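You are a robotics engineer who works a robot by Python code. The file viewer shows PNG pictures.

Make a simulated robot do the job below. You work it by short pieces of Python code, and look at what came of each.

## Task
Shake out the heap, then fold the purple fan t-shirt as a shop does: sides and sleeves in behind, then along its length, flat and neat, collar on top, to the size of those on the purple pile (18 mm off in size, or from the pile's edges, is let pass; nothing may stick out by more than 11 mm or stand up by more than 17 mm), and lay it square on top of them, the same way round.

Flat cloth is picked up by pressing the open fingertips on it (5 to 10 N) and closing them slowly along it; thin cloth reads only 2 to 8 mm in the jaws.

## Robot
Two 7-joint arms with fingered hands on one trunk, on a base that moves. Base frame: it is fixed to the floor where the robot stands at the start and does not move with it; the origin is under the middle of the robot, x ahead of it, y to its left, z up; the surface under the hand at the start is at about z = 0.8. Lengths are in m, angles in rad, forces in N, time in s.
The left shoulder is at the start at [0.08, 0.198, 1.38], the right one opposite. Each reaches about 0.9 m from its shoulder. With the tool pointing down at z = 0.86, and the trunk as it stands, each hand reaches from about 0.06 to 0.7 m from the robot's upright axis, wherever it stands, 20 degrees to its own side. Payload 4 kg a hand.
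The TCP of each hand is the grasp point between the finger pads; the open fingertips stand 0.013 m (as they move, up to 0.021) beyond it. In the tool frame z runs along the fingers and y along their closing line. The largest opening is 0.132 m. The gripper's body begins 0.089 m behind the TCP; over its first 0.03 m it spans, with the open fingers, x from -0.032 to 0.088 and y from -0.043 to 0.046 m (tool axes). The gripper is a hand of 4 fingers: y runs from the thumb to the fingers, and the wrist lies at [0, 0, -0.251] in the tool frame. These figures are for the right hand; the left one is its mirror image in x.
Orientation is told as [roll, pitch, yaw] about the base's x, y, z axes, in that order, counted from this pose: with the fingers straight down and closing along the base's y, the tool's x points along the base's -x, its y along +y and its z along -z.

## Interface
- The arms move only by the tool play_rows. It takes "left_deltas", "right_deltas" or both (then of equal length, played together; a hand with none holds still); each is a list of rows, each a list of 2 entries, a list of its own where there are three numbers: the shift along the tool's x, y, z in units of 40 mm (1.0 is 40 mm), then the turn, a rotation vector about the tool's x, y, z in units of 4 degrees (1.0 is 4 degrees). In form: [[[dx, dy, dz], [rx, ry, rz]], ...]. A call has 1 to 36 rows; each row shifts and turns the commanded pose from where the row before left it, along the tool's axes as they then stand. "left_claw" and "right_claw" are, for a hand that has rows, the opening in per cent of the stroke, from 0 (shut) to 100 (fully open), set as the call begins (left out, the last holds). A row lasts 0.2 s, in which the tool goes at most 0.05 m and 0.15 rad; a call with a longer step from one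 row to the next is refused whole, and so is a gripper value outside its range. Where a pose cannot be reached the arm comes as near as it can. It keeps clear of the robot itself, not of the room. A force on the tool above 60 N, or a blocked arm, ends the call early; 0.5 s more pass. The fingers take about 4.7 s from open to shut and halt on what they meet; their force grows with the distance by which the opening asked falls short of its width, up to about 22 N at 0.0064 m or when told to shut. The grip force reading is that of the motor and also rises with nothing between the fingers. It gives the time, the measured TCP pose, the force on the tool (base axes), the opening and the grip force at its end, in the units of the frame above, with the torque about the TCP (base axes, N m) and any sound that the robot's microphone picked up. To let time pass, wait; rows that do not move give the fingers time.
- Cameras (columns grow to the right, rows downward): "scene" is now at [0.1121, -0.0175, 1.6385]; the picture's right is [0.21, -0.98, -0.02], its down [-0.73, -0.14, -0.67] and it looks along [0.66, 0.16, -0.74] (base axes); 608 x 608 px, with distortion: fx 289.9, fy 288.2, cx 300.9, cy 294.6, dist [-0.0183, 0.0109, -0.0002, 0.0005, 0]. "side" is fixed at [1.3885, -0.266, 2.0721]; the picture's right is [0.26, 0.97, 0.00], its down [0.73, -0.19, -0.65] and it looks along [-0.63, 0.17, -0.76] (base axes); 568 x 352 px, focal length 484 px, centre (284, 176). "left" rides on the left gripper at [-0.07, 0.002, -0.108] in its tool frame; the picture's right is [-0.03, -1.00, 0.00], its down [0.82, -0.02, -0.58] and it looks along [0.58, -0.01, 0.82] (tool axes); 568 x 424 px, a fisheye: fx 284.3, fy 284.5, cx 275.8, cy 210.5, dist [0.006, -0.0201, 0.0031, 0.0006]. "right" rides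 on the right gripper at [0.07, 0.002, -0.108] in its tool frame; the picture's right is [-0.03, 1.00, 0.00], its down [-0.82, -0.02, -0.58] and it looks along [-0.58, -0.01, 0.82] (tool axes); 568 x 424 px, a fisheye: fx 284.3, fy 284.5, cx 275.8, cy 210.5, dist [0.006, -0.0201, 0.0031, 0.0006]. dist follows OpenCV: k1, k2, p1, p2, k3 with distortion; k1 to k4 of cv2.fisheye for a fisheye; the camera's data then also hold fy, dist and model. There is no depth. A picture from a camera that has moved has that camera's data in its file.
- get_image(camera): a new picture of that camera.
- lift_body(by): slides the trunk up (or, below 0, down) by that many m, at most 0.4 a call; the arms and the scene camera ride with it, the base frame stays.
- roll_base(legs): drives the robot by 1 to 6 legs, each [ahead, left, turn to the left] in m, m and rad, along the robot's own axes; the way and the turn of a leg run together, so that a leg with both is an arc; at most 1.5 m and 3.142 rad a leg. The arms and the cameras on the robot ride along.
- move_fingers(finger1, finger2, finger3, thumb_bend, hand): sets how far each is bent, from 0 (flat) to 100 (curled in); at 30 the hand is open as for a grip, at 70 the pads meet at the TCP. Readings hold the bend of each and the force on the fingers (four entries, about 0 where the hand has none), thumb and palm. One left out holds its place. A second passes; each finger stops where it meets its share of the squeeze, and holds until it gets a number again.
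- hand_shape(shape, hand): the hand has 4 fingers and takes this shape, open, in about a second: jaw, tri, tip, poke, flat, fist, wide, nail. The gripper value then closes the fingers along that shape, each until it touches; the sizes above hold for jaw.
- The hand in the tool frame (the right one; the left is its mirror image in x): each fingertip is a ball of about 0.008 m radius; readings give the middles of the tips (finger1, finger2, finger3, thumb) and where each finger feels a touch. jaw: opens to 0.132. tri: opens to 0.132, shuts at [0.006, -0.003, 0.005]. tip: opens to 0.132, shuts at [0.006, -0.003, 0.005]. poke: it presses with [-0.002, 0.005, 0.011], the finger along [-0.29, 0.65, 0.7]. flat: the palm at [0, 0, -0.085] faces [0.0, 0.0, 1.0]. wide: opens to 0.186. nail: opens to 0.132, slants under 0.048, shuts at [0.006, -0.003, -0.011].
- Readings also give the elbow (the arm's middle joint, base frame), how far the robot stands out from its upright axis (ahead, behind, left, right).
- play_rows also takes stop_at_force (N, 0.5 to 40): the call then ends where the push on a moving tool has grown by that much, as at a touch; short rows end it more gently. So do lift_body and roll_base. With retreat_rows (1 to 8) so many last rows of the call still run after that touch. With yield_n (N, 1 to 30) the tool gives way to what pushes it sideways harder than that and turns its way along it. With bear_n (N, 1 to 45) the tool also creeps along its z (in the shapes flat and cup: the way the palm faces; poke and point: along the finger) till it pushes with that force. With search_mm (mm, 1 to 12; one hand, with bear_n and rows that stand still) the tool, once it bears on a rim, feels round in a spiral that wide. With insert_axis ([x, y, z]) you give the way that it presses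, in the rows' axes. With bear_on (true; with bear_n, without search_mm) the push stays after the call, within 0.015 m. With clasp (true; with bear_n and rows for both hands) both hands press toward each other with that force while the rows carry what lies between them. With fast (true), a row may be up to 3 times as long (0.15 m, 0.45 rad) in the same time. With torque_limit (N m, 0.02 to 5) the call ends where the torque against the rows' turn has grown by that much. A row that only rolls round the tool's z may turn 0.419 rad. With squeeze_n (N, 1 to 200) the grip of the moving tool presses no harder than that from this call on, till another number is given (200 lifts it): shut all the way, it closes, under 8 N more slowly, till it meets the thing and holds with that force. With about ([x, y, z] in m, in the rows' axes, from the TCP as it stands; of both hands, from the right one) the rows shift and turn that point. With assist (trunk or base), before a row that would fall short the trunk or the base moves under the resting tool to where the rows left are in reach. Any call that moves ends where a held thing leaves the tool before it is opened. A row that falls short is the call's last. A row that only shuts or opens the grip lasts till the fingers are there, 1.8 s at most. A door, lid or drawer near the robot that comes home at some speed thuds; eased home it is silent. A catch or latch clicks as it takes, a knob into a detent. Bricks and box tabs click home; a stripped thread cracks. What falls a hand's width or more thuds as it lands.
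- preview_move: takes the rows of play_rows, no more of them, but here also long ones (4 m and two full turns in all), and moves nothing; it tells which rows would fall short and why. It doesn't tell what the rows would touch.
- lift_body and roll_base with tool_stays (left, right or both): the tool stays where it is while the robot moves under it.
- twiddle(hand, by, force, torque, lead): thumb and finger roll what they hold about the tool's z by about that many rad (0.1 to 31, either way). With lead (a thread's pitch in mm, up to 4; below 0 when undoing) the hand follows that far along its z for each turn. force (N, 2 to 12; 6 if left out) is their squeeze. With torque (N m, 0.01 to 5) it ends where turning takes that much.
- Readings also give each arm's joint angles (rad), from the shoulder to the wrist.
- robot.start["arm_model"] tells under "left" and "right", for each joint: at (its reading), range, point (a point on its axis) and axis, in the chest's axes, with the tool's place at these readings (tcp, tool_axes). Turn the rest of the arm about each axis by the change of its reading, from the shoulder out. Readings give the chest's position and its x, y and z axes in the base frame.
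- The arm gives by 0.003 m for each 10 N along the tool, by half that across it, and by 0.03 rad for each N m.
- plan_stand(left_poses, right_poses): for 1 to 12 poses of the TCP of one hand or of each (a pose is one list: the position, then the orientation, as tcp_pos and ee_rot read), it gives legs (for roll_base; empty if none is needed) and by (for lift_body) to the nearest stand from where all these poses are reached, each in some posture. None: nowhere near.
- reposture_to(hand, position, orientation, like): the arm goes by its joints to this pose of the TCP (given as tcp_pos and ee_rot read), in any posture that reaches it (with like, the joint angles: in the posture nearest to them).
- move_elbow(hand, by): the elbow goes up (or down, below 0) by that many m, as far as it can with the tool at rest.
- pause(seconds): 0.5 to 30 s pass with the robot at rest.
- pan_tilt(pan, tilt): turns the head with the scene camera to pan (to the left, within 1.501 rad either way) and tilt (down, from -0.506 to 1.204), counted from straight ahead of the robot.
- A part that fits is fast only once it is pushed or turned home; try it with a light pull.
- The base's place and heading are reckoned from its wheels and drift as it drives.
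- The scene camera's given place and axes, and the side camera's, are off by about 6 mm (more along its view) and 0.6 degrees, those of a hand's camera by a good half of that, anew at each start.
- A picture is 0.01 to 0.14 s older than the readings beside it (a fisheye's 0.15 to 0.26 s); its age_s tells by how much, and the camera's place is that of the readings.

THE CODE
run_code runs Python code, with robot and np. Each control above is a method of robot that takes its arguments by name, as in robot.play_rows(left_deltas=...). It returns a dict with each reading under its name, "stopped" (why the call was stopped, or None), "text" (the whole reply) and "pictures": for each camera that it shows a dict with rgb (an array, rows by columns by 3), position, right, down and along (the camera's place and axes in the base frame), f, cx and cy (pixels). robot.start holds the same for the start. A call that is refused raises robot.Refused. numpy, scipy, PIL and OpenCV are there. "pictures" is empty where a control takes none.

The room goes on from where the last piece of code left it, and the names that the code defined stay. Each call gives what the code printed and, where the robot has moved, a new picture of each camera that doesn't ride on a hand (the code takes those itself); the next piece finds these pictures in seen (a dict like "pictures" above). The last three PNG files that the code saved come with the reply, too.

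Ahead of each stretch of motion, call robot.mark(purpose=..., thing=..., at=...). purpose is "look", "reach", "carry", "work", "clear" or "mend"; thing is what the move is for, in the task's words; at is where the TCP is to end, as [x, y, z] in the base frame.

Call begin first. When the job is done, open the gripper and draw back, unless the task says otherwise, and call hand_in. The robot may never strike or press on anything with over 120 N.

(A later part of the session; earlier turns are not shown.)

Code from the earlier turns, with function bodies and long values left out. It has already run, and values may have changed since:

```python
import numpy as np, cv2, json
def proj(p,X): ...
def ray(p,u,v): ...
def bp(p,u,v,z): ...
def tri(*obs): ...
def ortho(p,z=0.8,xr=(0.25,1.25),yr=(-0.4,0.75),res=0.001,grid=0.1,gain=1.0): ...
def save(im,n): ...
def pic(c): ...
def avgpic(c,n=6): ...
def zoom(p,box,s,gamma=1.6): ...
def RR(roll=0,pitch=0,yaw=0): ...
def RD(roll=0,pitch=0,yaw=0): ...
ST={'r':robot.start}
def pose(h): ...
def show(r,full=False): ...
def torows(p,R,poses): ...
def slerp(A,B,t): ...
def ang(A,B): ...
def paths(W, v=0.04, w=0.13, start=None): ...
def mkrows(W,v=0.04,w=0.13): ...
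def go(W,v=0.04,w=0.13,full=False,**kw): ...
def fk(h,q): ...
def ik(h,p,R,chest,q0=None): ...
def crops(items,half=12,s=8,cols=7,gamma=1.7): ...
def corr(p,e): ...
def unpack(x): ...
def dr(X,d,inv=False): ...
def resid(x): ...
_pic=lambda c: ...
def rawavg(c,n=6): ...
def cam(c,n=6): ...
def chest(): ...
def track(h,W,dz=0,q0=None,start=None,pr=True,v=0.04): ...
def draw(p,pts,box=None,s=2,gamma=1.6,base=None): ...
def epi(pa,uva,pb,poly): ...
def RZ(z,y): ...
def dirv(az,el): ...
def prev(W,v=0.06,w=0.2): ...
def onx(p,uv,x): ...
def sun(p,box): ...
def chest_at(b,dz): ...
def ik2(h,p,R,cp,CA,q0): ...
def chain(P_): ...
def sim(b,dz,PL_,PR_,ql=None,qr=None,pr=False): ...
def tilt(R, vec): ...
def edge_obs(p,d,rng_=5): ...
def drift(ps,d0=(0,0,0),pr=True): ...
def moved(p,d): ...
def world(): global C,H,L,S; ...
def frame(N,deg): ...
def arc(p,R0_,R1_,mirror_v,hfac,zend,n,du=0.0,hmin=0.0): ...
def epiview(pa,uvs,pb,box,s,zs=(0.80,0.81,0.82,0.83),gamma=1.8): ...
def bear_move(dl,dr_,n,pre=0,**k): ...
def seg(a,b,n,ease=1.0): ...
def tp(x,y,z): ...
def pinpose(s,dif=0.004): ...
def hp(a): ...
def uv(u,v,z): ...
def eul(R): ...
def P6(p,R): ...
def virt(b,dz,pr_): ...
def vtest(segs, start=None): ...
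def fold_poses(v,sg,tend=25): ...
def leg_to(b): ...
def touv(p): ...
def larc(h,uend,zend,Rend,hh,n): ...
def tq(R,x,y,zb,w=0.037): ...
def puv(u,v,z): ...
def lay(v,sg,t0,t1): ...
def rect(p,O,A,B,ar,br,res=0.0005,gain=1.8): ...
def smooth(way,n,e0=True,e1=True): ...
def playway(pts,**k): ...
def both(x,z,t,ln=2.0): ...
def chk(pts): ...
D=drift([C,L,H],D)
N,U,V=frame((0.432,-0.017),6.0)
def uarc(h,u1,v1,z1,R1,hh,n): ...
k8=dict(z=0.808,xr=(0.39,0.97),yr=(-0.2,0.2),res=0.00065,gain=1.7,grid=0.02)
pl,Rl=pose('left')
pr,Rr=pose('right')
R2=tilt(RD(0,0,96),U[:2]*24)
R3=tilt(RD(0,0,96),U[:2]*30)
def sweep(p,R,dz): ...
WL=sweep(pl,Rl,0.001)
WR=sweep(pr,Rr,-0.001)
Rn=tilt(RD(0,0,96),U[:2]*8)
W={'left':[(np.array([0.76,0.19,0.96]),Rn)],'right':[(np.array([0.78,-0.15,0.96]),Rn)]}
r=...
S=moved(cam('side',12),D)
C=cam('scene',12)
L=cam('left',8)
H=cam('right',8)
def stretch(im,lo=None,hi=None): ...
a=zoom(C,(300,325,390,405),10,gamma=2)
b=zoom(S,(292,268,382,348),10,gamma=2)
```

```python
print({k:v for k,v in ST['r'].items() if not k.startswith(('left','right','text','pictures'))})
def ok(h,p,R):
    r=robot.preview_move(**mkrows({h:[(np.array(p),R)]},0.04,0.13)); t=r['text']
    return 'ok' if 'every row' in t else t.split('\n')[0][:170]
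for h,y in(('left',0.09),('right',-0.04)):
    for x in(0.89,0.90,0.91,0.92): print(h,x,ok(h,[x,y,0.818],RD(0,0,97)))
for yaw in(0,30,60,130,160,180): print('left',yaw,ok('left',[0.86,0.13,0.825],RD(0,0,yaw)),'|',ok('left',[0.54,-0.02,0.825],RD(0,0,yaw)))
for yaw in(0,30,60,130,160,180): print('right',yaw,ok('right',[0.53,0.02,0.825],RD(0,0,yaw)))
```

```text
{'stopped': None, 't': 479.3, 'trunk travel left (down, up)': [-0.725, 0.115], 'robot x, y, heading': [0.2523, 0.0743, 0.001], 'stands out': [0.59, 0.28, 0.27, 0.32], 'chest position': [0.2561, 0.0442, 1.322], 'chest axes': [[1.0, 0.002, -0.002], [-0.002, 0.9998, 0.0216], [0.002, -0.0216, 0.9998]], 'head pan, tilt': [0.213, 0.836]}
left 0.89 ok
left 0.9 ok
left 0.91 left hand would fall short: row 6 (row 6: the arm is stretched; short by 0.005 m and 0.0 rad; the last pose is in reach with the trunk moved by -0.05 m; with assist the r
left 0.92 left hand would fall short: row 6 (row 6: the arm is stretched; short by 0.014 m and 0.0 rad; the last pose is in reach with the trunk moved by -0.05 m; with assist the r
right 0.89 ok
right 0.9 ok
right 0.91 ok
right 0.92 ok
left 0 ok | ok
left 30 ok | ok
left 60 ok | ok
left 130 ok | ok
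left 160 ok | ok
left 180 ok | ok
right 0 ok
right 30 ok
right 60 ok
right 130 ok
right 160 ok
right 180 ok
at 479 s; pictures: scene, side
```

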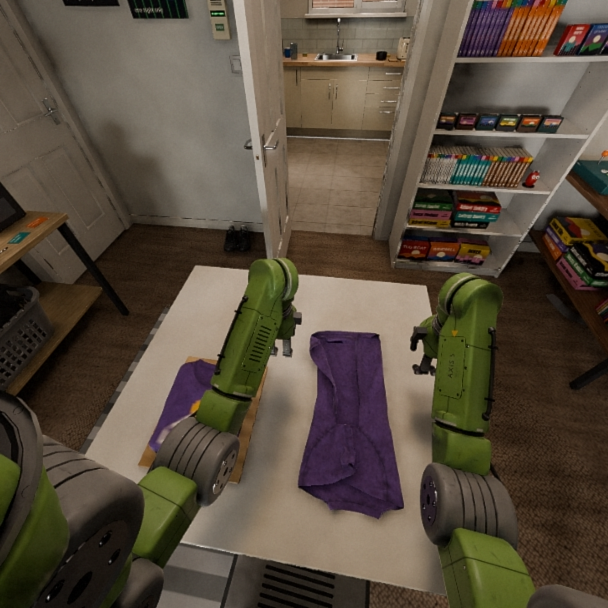

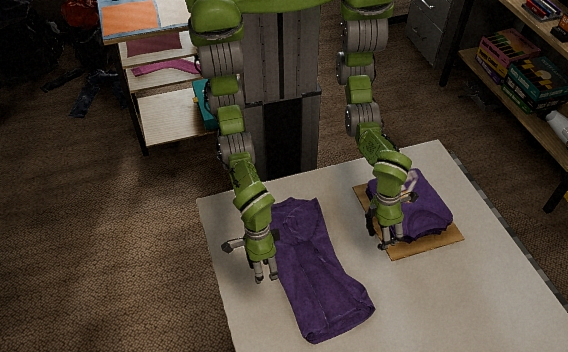

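```python
print('A',tri((C,310,349),(S,364,290),(H,241,294),(L,321,173)))
print('B',tri((C,311,335),(S,374.5,308),(H,206,286)))
print('J',tri((C,319,343),(S,360,299),(L,338,193),(H,217,278)))
print('Rc',tri((C,378.5,334),(S,305,337)))
print('slv',tri((C,354.5,471),(H,465,238)), bp(C,354.5,471,0.812))
a=zoom(H,(420,160,535,310),7,gamma=2);b=zoom(C,(295,415,405,525),9.545,gamma=2)[:1050]
a=a[:b.shape[0]];b=b[:a.shape[0]]
save(np.hstack([a,b]),'a.png');save(np.hstack([stretch(a),stretch(b)]),'b.png')
```

```text
A (array([0.8327, 0.1334, 0.8185]), [0.0015479226356304792, 0.003705411211064769, 0.00326162195828525, 0.0009192980582492723])
B (array([0.8902, 0.1417, 0.8115]), [0.00032562957423975527, 0.0005893260947098419, 0.0006476602557531991])
J (array([0.8612, 0.1097, 0.8176]), [0.001408223597506132, 0.0028523699491377025, 0.0038115455305670794, 0.00603975009640096])
Rc (array([ 0.9275, -0.0682,  0.8227]), [0.0019455757183873266, 0.0019455757183872828])
slv (array([ 0.5377, -0.0267,  0.8132]), [0.0009215253634118608, 0.0009215253634119118]) [ 0.5374 -0.0276  0.812 ]
at 479 s; pictures: a.png, b.png
```

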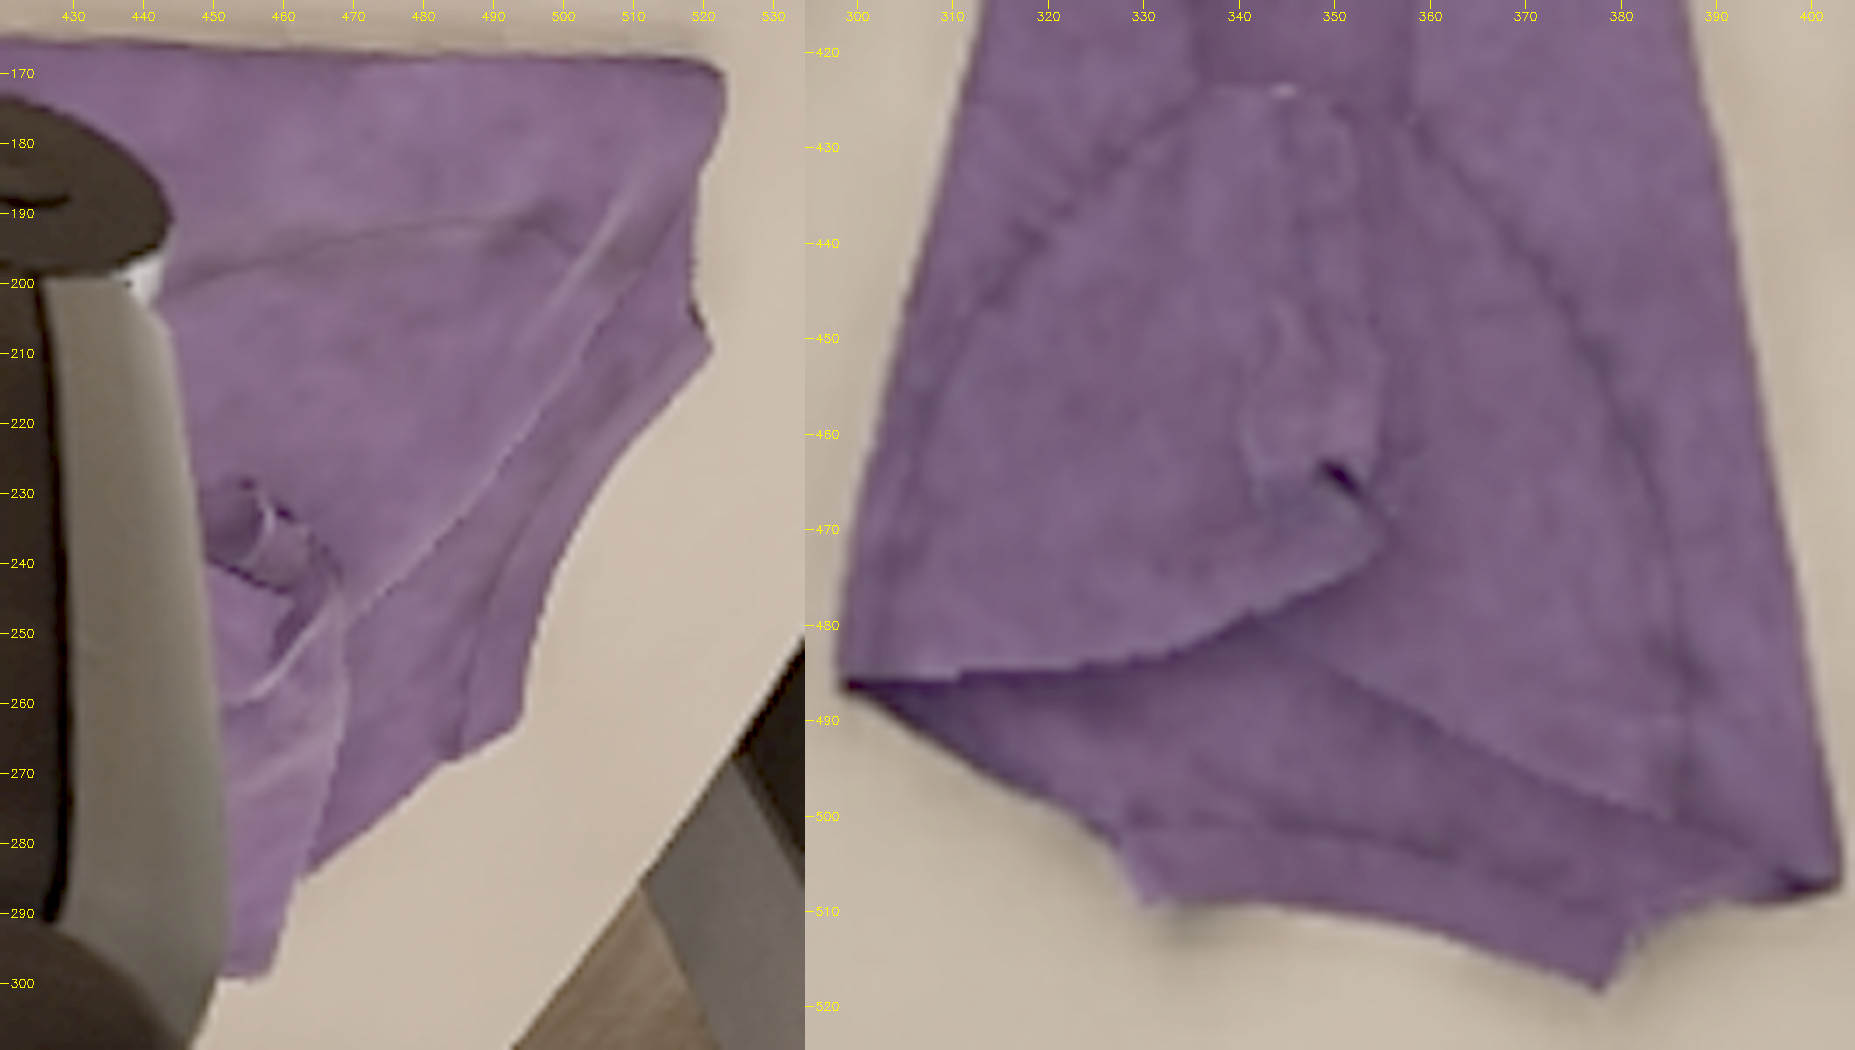

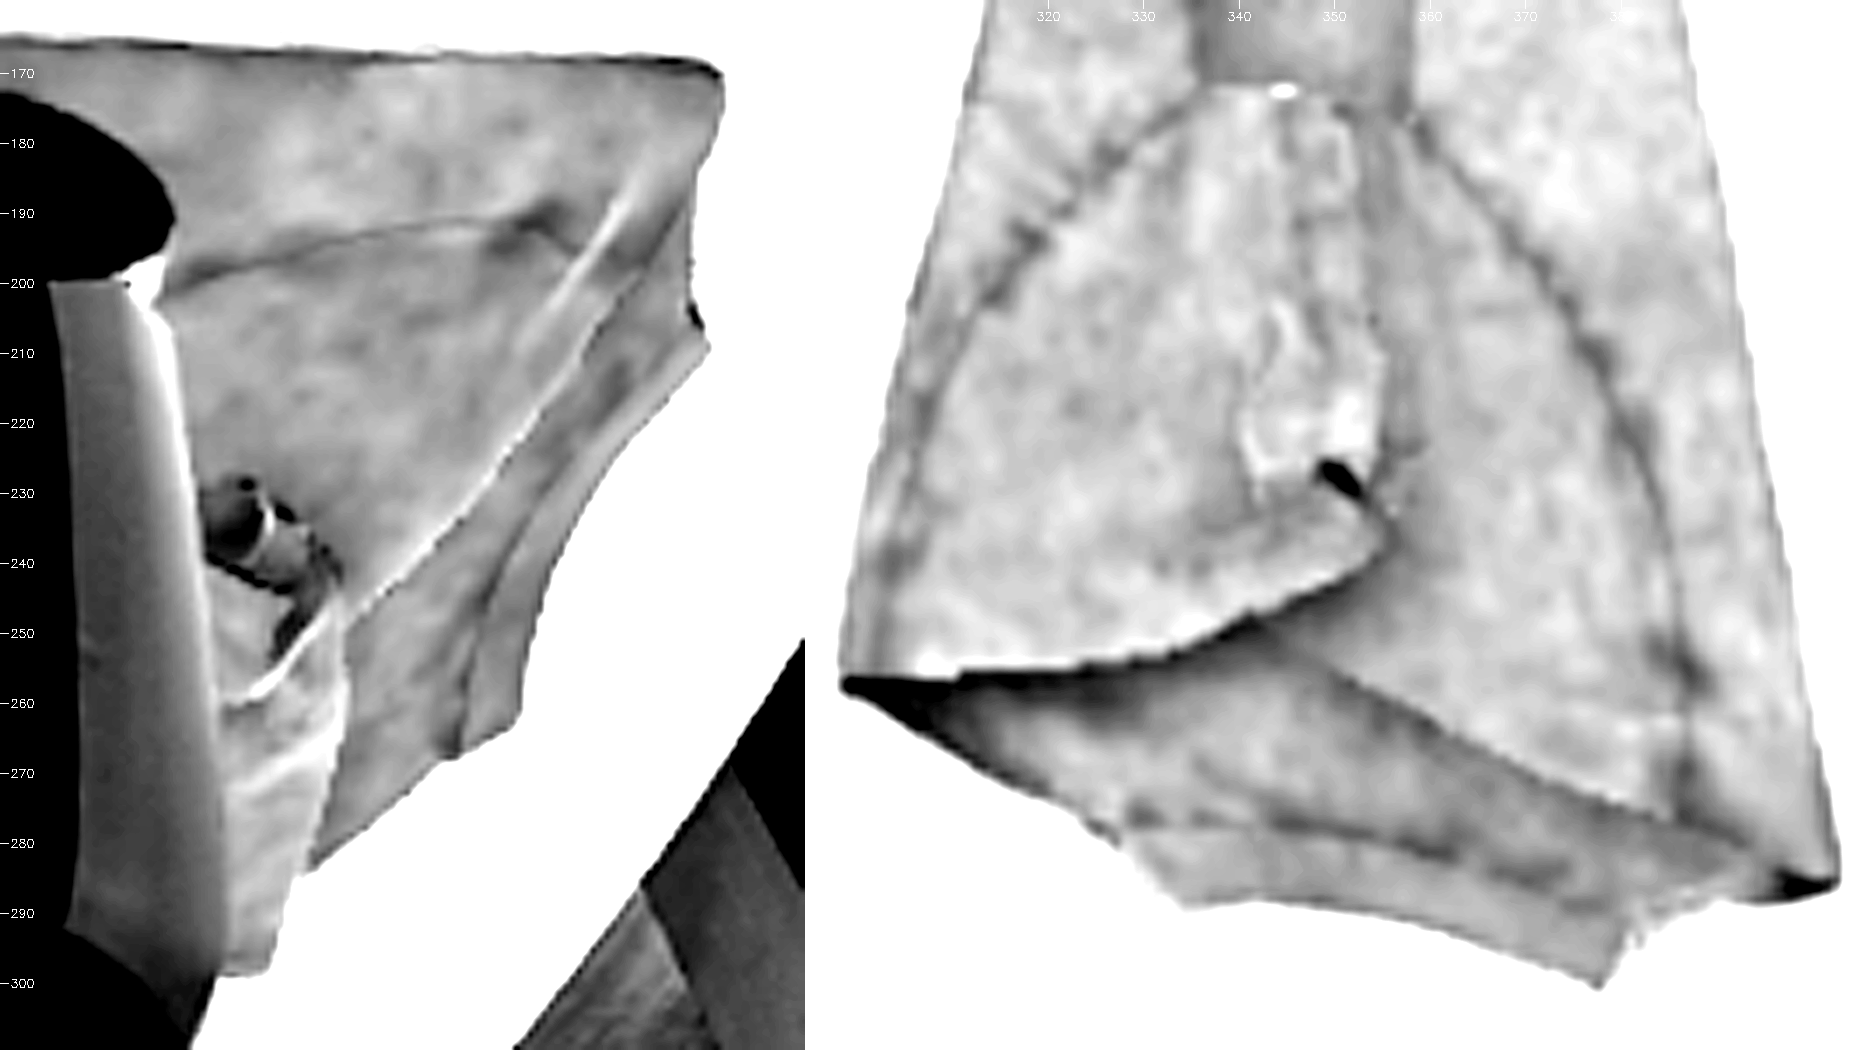

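```python
robot.mark(purpose='mend',thing='purple fan t-shirt: hem corners',at=[0.862,0.122,0.89])
W={'left':[(np.array([0.862,0.122,0.895]),RD(0,0,0))],'right':[(np.array([0.885,-0.045,0.895]),tilt(RD(0,0,186),[4,0]))]}
r=prev(W)
if 'every row' in r['text']: r=go(W,v=0.03,w=0.14,left_claw=35,right_claw=35)
world();L=cam('left',6);H=cam('right',6)
save(np.hstack([zoom(L,(0,0,568,424),1.7,gamma=2),zoom(H,(0,0,568,424),1.7,gamma=2)]),'a.png')
k9=dict(z=0.812,xr=(0.76,0.98),yr=(-0.11,0.19),res=0.0003,gain=2.0,grid=0.02)
save(np.hstack([ortho(L,**k9),ortho(H,**k9)]),'b.png')
```

```text
9 rows: ['every row is in reach']
t 482.9 stopped None
  left [0.8628, 0.1225, 0.8945] [-0.1, -0.2, 0.1] F [-0.3, 0.5, 0.9] w 0.047 g 0.0 ff [0.0, 0.0, 0.0, 0.0, 0.0, 0.0] q [-0.232, 0.374, 0.866, 0.452, 2.463, 2.07, -2.037]
  right [0.8859, -0.0449, 0.8941] [0.4, 3.8, -174.2] F [-5.6, -6.6, -0.4] w 0.0464 g 0.2 ff [0.1, 0.0, 0.1, 0.0, 0.1, 0.0] q [-0.192, 0.408, 0.742, 0.593, 2.409, 2.066, -2.183]
at 483 s; pictures: scene, side, a.png, b.png
```

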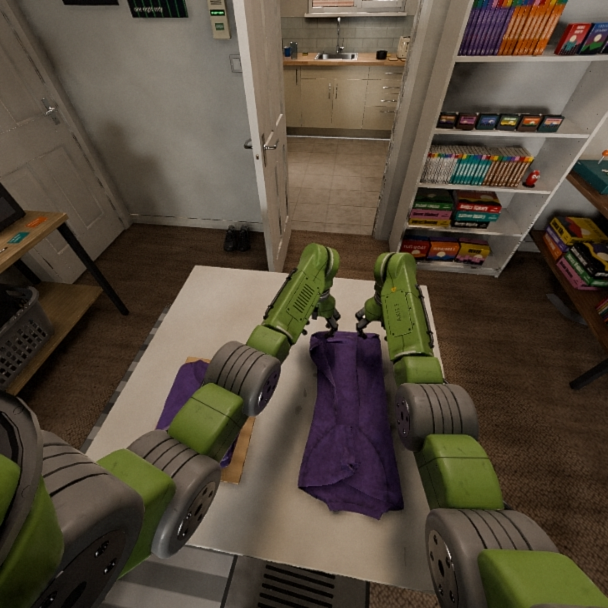

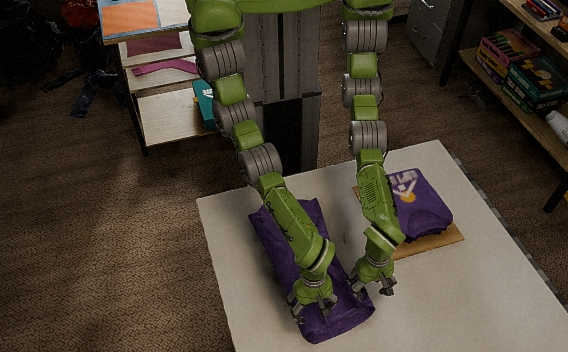

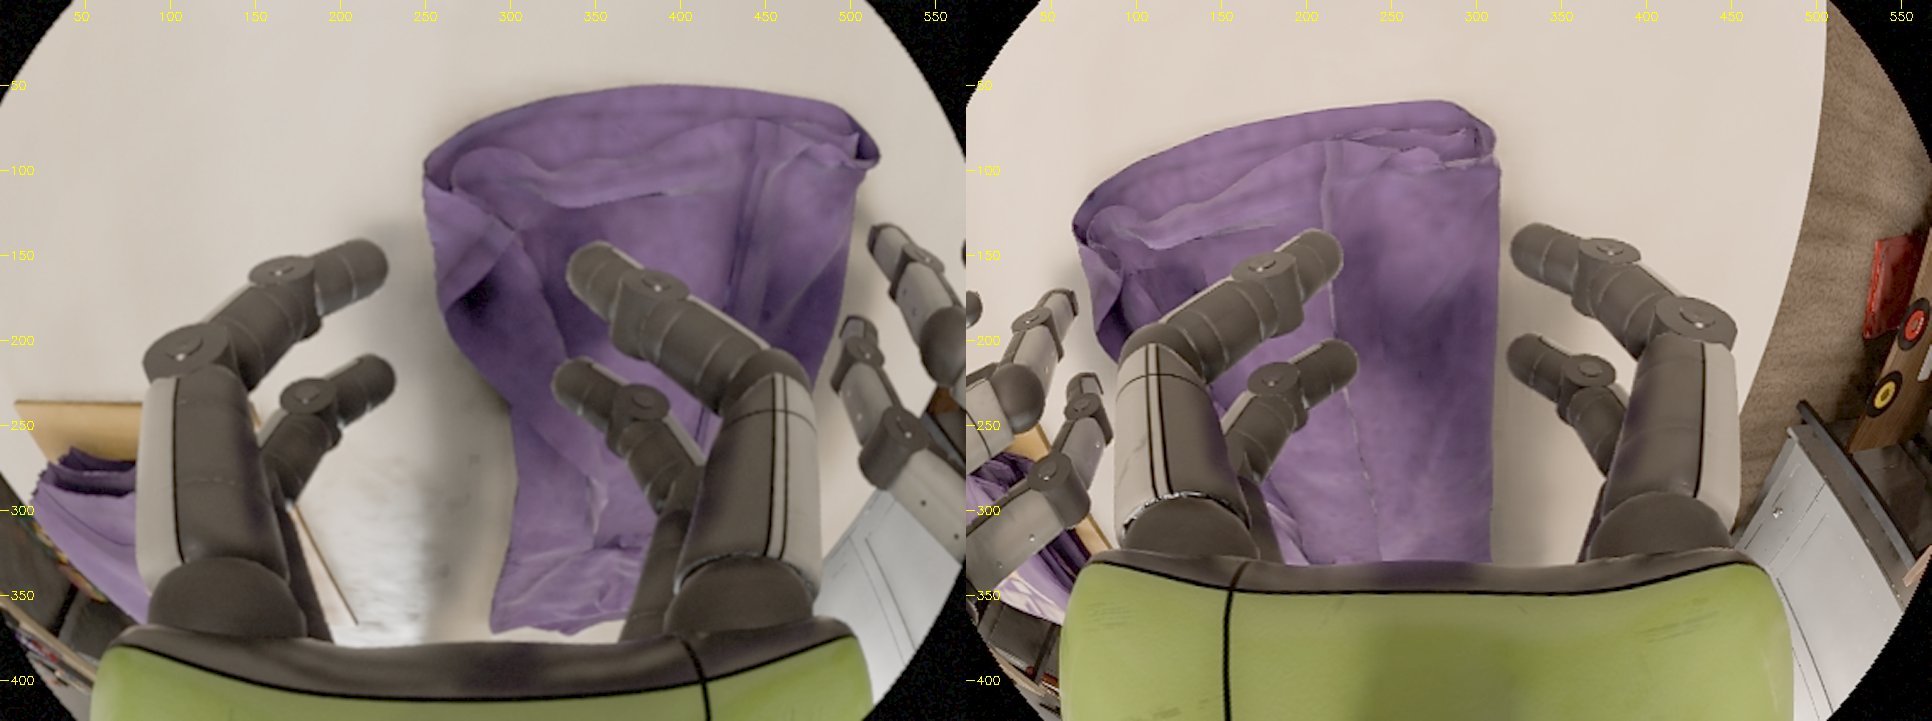

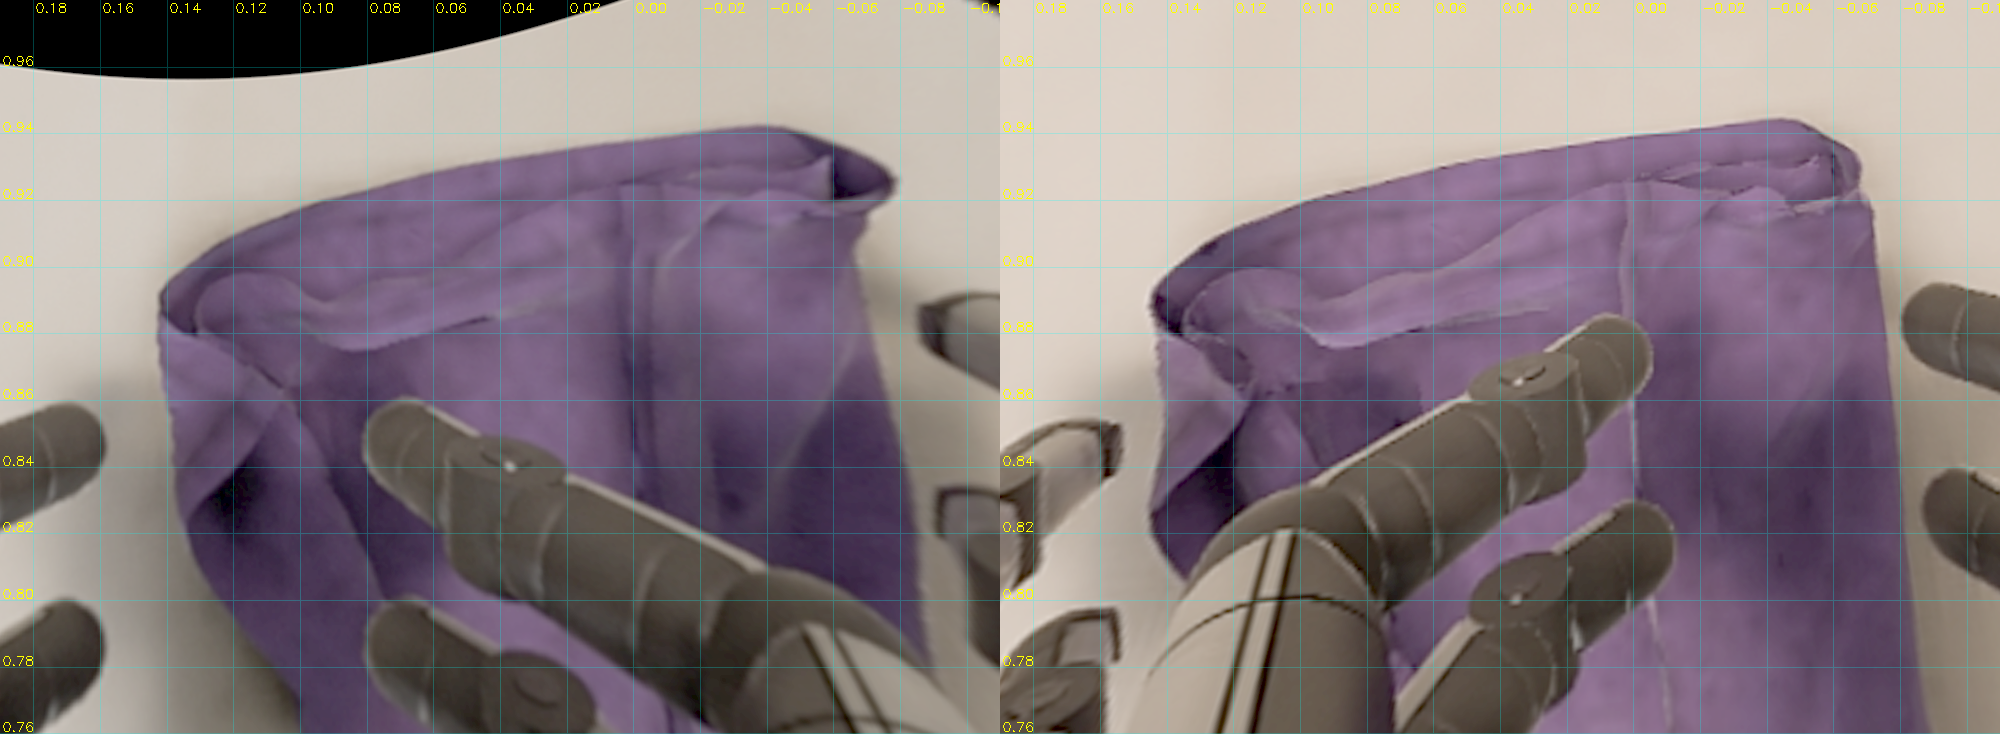

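```python
a=zoom(L,(240,60,360,210),7,gamma=2.2);b=zoom(H,(55,90,160,221),8,gamma=2.2)
n=min(len(a),len(b));save(np.hstack([a[:n],b[:n]]),'a.png')
a=zoom(L,(420,50,530,150),8,gamma=2.2);b=zoom(H,(200,45,325,145),8,gamma=2.2)
save(np.hstack([a,b]),'b.png')
```

```text
at 483 s; pictures: a.png, b.png
```

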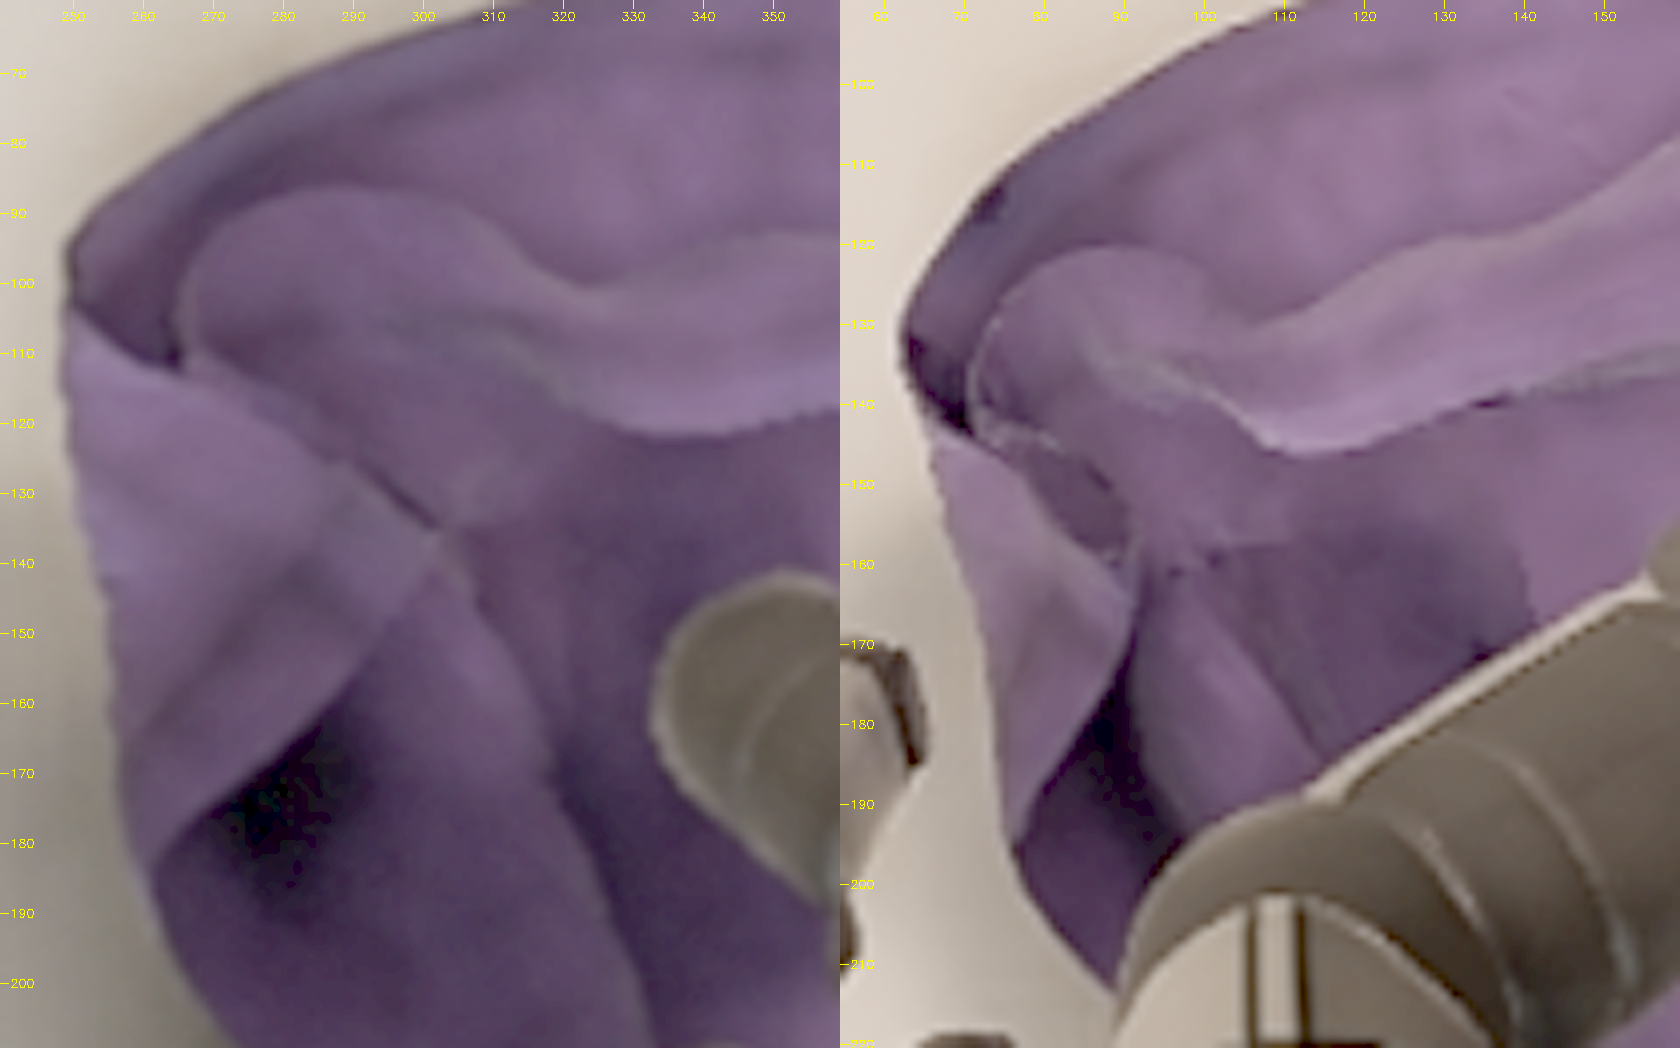

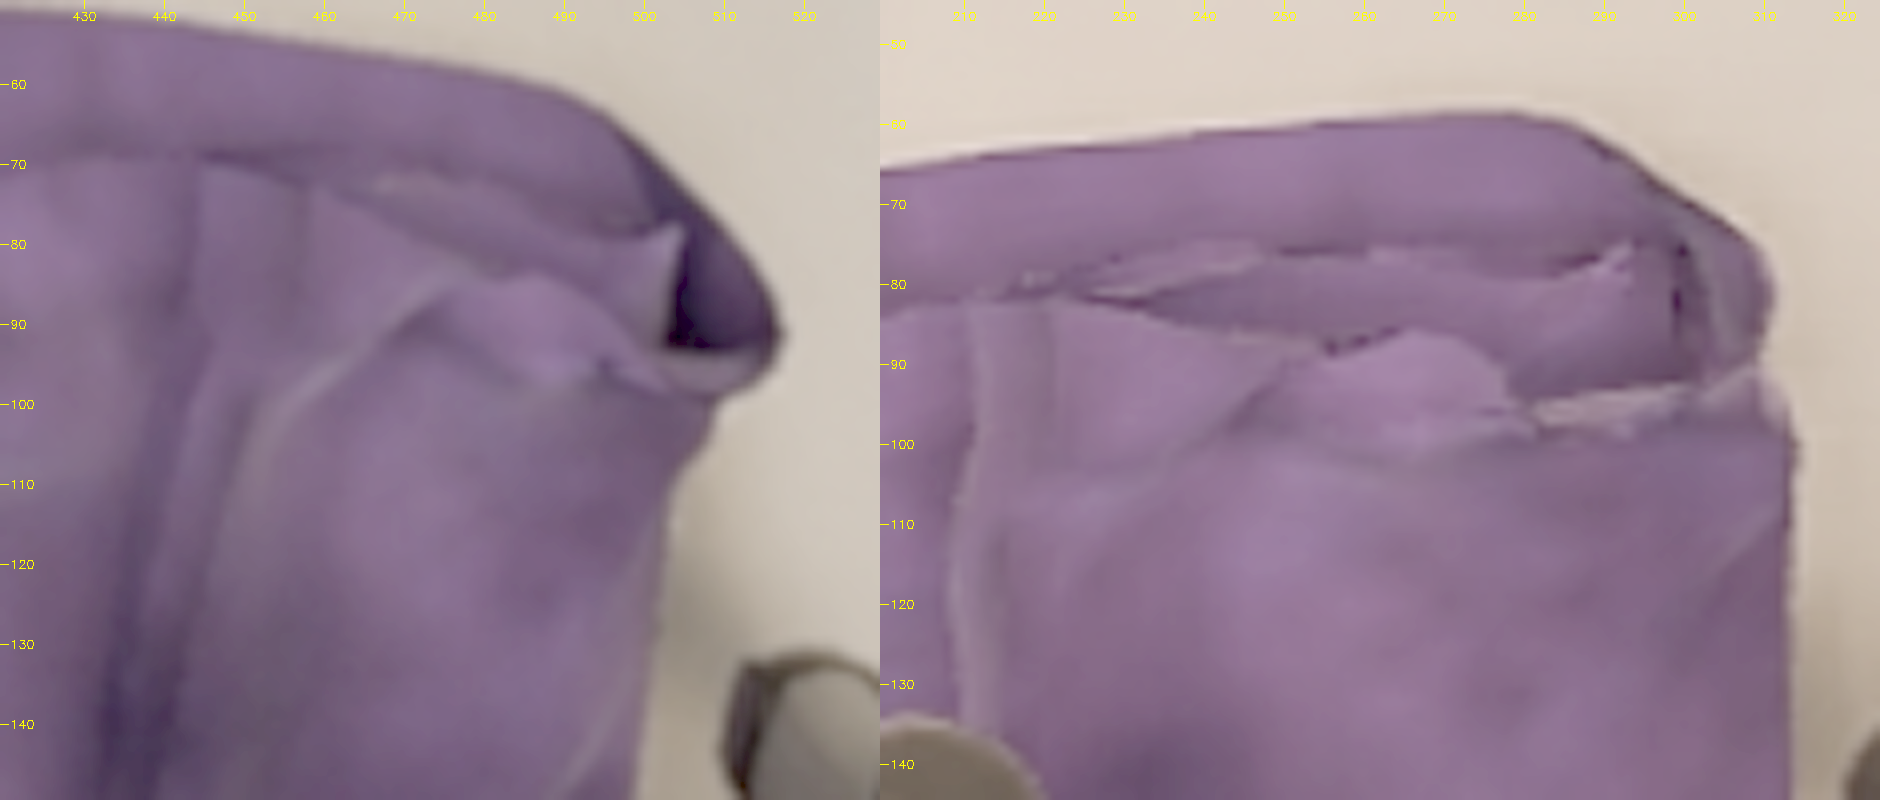

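```python
print('J',tri((L,303,136),(H,92,161)))
print('A',tri((L,261,183),(H,76.5,195)))
print('B',tri((L,250,104),(H,66,143)))
print('ridge',tri((L,337,122),(H,113,146)))
print('rim',tri((L,517,91),(H,309,91)),tri((L,485,84),(H,267,86)),tri((L,443,69),(H,211,82)))
```

```text
J (array([0.8671, 0.1059, 0.8231]), [1.3878478878036564e-06, 1.3878478878038451e-06])
A (array([0.8324, 0.1336, 0.8239]), [0.0012168871587692619, 0.0012168871587694091])
B (array([0.8831, 0.1413, 0.8124]), [0.002390670602032964, 0.002390670602032814])
ridge (array([0.8781, 0.0836, 0.8202]), [0.0007840351867744213, 0.0007840351867745359])
rim (array([ 0.9256, -0.0657,  0.8236]), [0.0010980350190466308, 0.0010980350190465623]) (array([ 0.9233, -0.0376,  0.8116]), [0.0007796846357503904, 0.0007796846357505191]) (array([0.9249, 0.0033, 0.8076]), [0.0003246390153575747, 0.00032463901535753013])
at 483 s; pictures: none, as the robot has not moved
```

```python
robot.mark(purpose='mend',thing='purple fan t-shirt: left hem corner',at=[0.845,0.106,0.8235])
r=show(robot.move_fingers(finger1=61,thumb_bend=70,finger2=46,finger3=46,hand='left'))
print(r['left_fingertips'])
W={'left':[(np.array([0.8455,0.106,0.845]),RD(0,0,0))],'right':[(np.array([0.74,-0.13,0.91]),RD(0,0,186))]}
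r=prev(W)
if 'every row' in r['text']: r=go(W,v=0.03,w=0.14)
L=cam('left',6);H=cam('right',4)
p,R=pose('left');print([(p+R@np.array(t)).round(4) for t in r['left_fingertips']])
save(np.hstack([zoom(L,(170,20,420,280),4,gamma=2.2),zoom(H,(0,0,260,260),4,gamma=2.2)]),'a.png')
```

```text
t 483.8 stopped None
  left [0.8627, 0.1224, 0.8946] [-0.1, -0.2, 0.1] F [0.0, 0.5, 0.4] w 0.0158 g 0.1 ff [0.1, 0.1, 0.0, 0.1, 0.0, 0.1] q [-0.232, 0.374, 0.866, 0.452, 2.463, 2.07, -2.037]
  right [0.8858, -0.0449, 0.8943] [0.4, 3.9, -174.2] F [-5.1, -6.8, -0.8] w 0.0464 g 0.0 ff [0.0, 0.0, 0.1, 0.0, 0.0, 0.1] q [-0.192, 0.407, 0.742, 0.593, 2.409, 2.066, -2.182]
[[-0.0176, 0.0226, 0.0048], [0.018, 0.0485, 0.0052], [0.0182, -0.0467, 0.0056], [-0.0187, -0.0077, 0.0048]]
3 rows: ['every row is in reach']
t 485.4 stopped None
  left [0.8443, 0.1056, 0.8442] [0.1, 0.1, 0.1] F [0.5, -0.4, 0.7] w 0.0157 g 0.0 ff [0.0, 0.0, 0.0, 0.0, 0.1, 0.0] q [-0.272, 0.342, 0.766, 0.496, 2.525, 1.951, -1.934]
  right [0.7404, -0.1308, 0.9103] [-0.1, 0.4, -173.7] F [-5.3, -7.8, -0.2] w 0.0464 g 0.0 ff [0.0, 0.0, 0.1, 0.1, 0.0, 0.0] q [-0.045, -0.347, 1.337, 0.911, 2.19, 2.428, -2.571]
[array([0.8618, 0.1282, 0.8394]), array([0.8262, 0.1541, 0.8391]), array([0.8262, 0.0589, 0.8385]), array([0.863 , 0.0979, 0.8393])]
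at 485 s; pictures: scene, side
```

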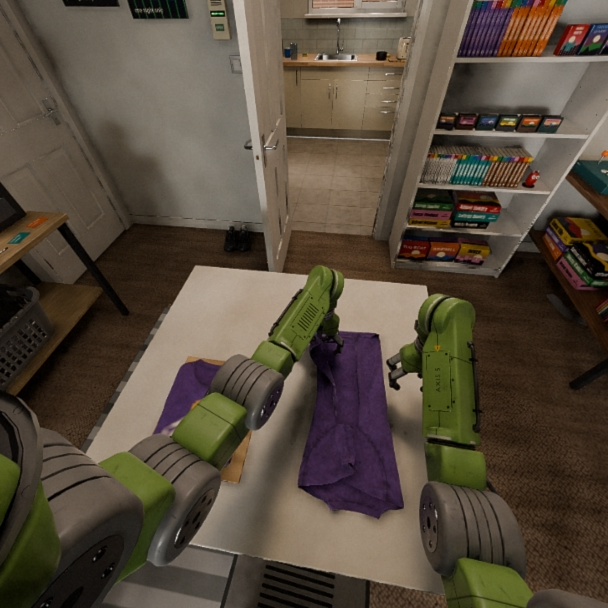

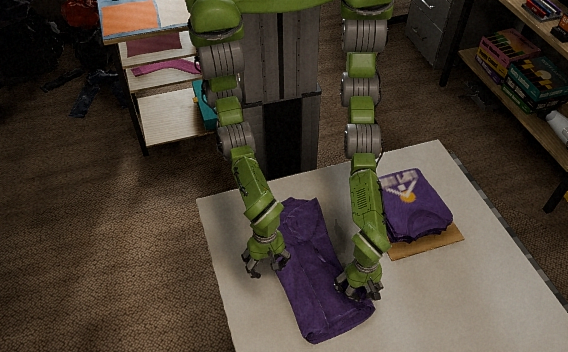

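View /tmp/a.png

```text
The path /tmp/a.png does not exist. Please provide a valid path.
```

```python
import os;print(os.getcwd())
save(draw(L,[np.array([0.8618,0.1282,0.823]),np.array([0.863,0.0979,0.823]),np.array([0.8671,0.1059,0.8231])],box=(170,20,420,280),s=4,gamma=2.2),'c.png')
```

```text
/workdir/runs/start0
at 485 s; pictures: c.png
```

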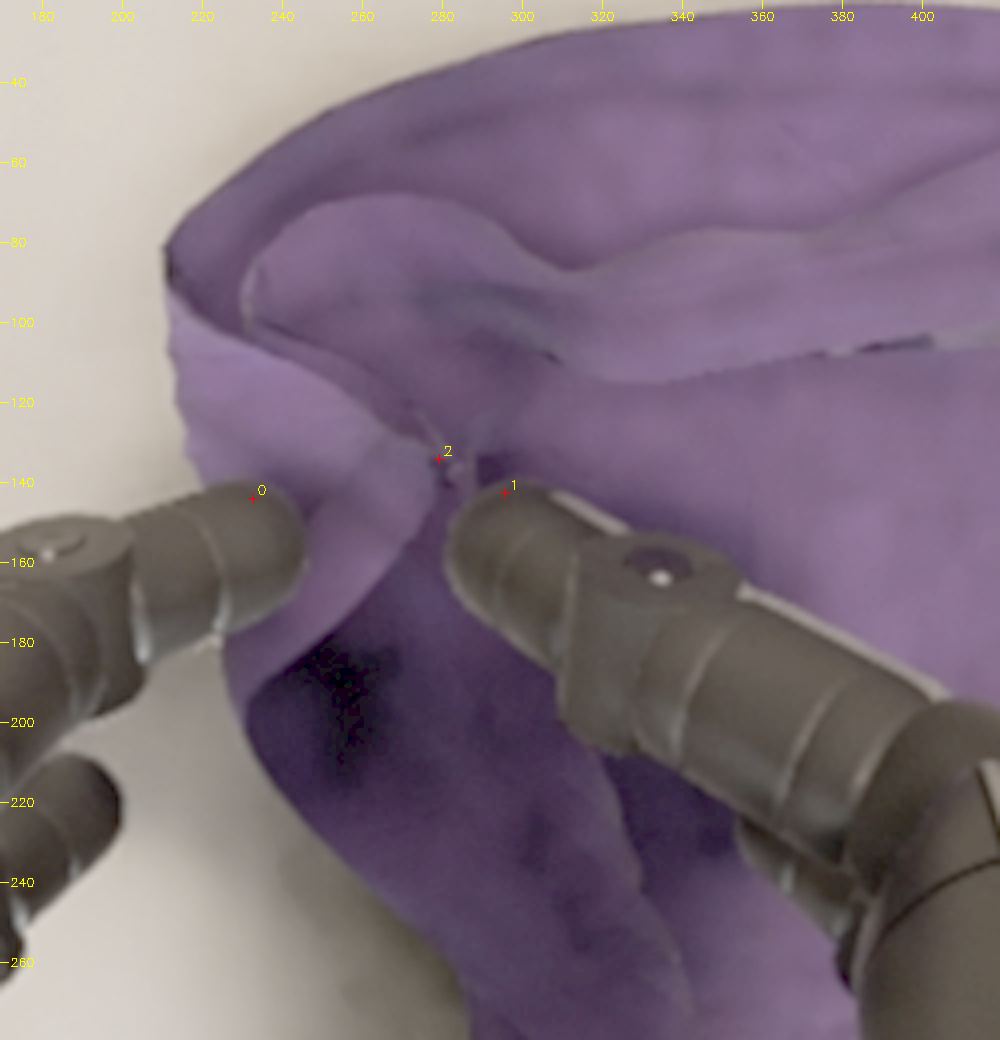

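```python
r=go({'left':[(np.array([0.8455,0.1055,0.8245]),RD(0,0,0))]},v=0.008)
L0=cam('left',3)
r=show(robot.move_fingers(finger1=72,thumb_bend=71,hand='left'));print(r['left_fingertips'])
L=cam('left',4)
save(np.hstack([zoom(L0,(170,20,420,280),3.6,gamma=2.2),zoom(L,(170,20,420,280),3.6,gamma=2.2)]),'d.png')
```

```text
t 486.5 stopped None
  left [0.846, 0.1065, 0.824] [0.1, 0.1, 0.1] F [0.4, 0.1, 1.7] w 0.0157 g 0.0 ff [0.1, 0.1, 0.1, 0.0, 0.0, 0.0] q [-0.271, 0.37, 0.696, 0.49, 2.559, 1.883, -1.902]
  right [0.7413, -0.1307, 0.9098] [0.1, 0.0, -173.7] F [-5.6, -7.9, -0.1] w 0.0464 g 0.1 ff [0.0, 0.0, 0.0, 0.1, 0.0, 0.0] q [-0.047, -0.342, 1.337, 0.902, 2.183, 2.431, -2.573]
t 487.3 stopped None
  left [0.8459, 0.1065, 0.8242] [0.1, 0.1, 0.1] F [0.1, 0.8, 1.2] w 0.0007 g 0.0 ff [0.0, 0.0, 0.0, 0.0, 0.0, 0.1] q [-0.271, 0.368, 0.698, 0.492, 2.559, 1.883, -1.902]
  right [0.7412, -0.1307, 0.9099] [0.1, 0.0, -173.7] F [-5.2, -8.0, -0.3] w 0.0464 g 0.2 ff [0.0, 0.0, 0.0, 0.0, 0.0, 0.0] q [-0.047, -0.342, 1.337, 0.902, 2.183, 2.431, -2.573]
[[-0.018, 0.0081, 0.0048], [0.018, 0.0485, 0.0052], [0.0182, -0.0467, 0.0056], [-0.0189, -0.0068, 0.0046]]
at 488 s; pictures: scene, side, d.png
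```

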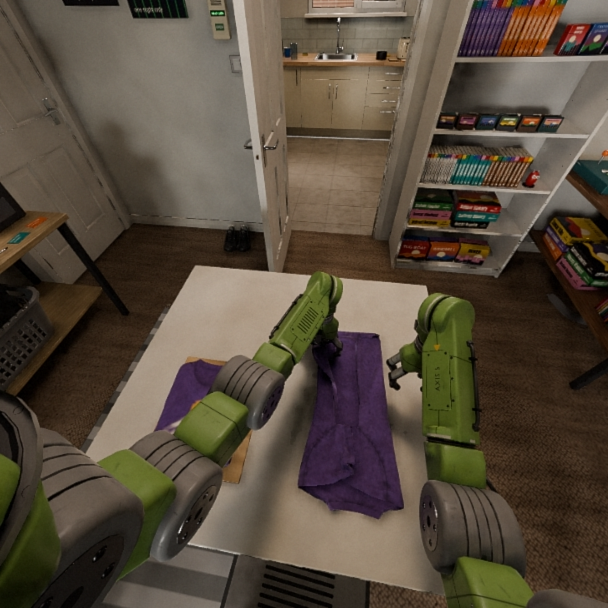

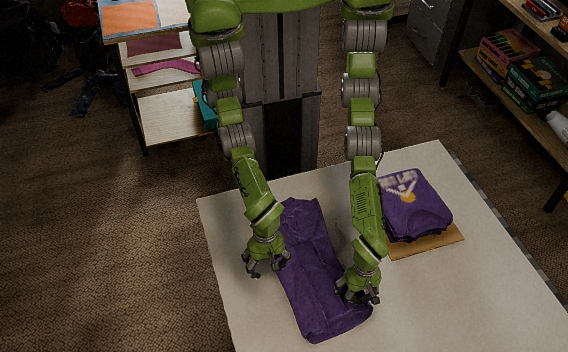

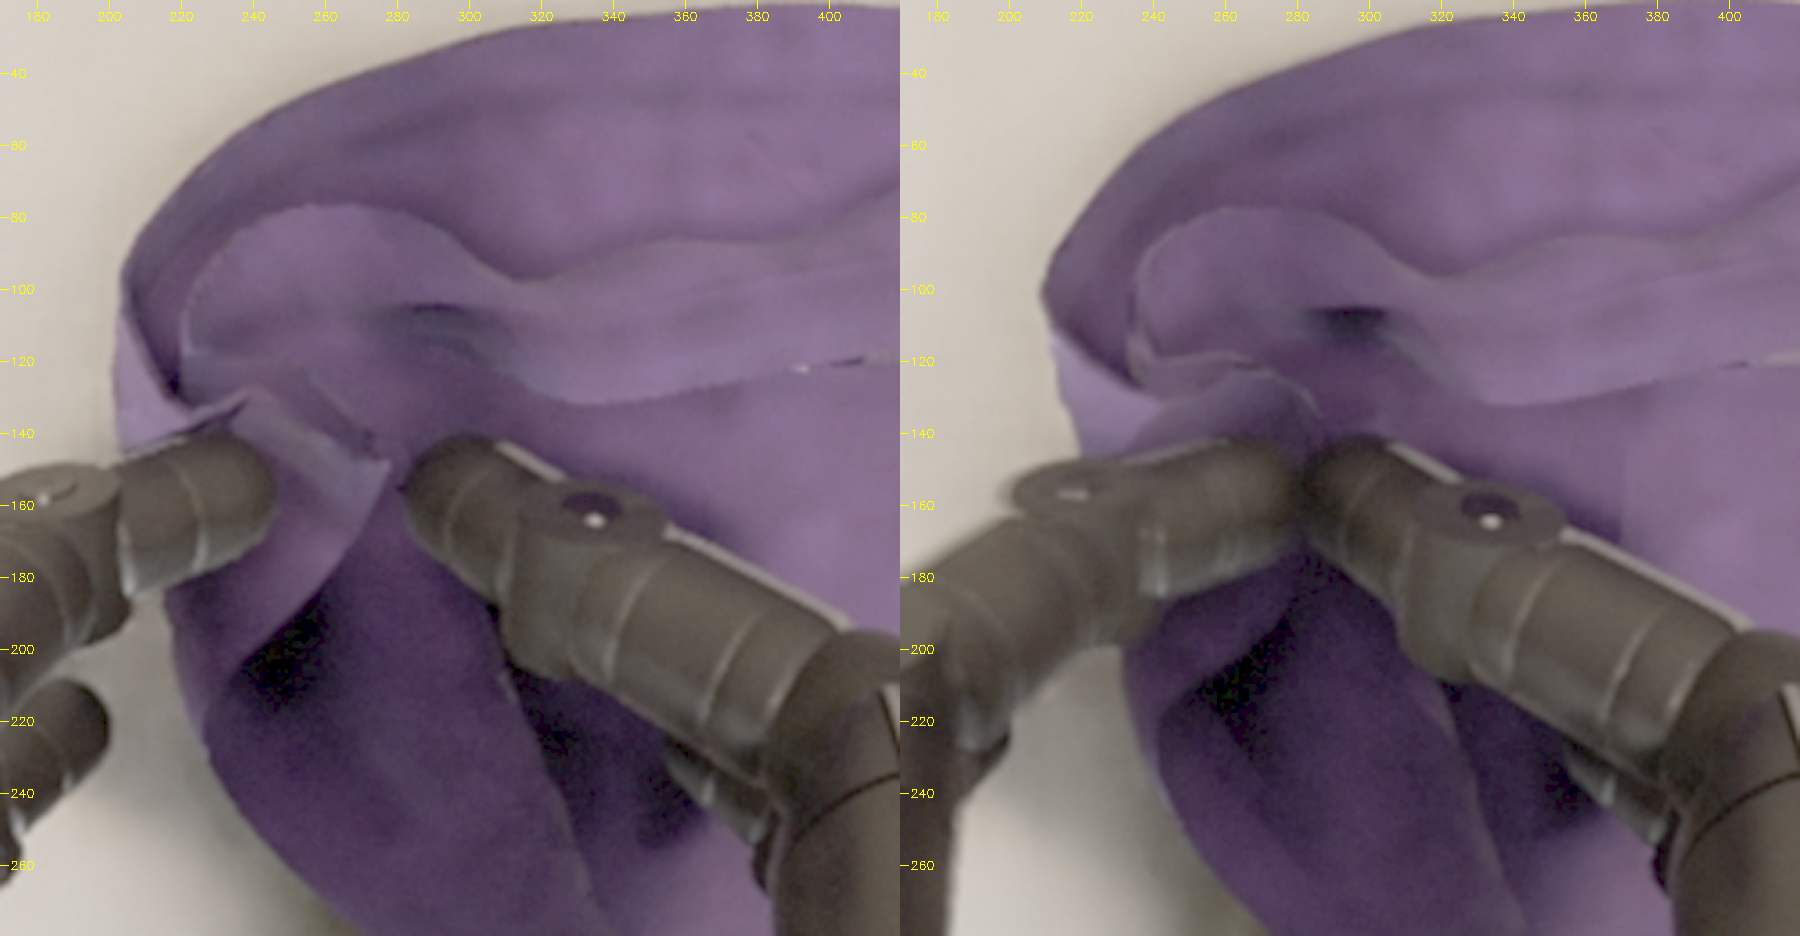

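```python
L=cam('left',6);S=moved(cam('side',6),D);C=cam('scene',6)
save(np.hstack([zoom(L,(190,70,370,260),5,gamma=3),zoom(S,(325,265,385,322),16.67,gamma=2.4)[:950]]),'e.png')
```

```text
at 488 s; pictures: e.png
```

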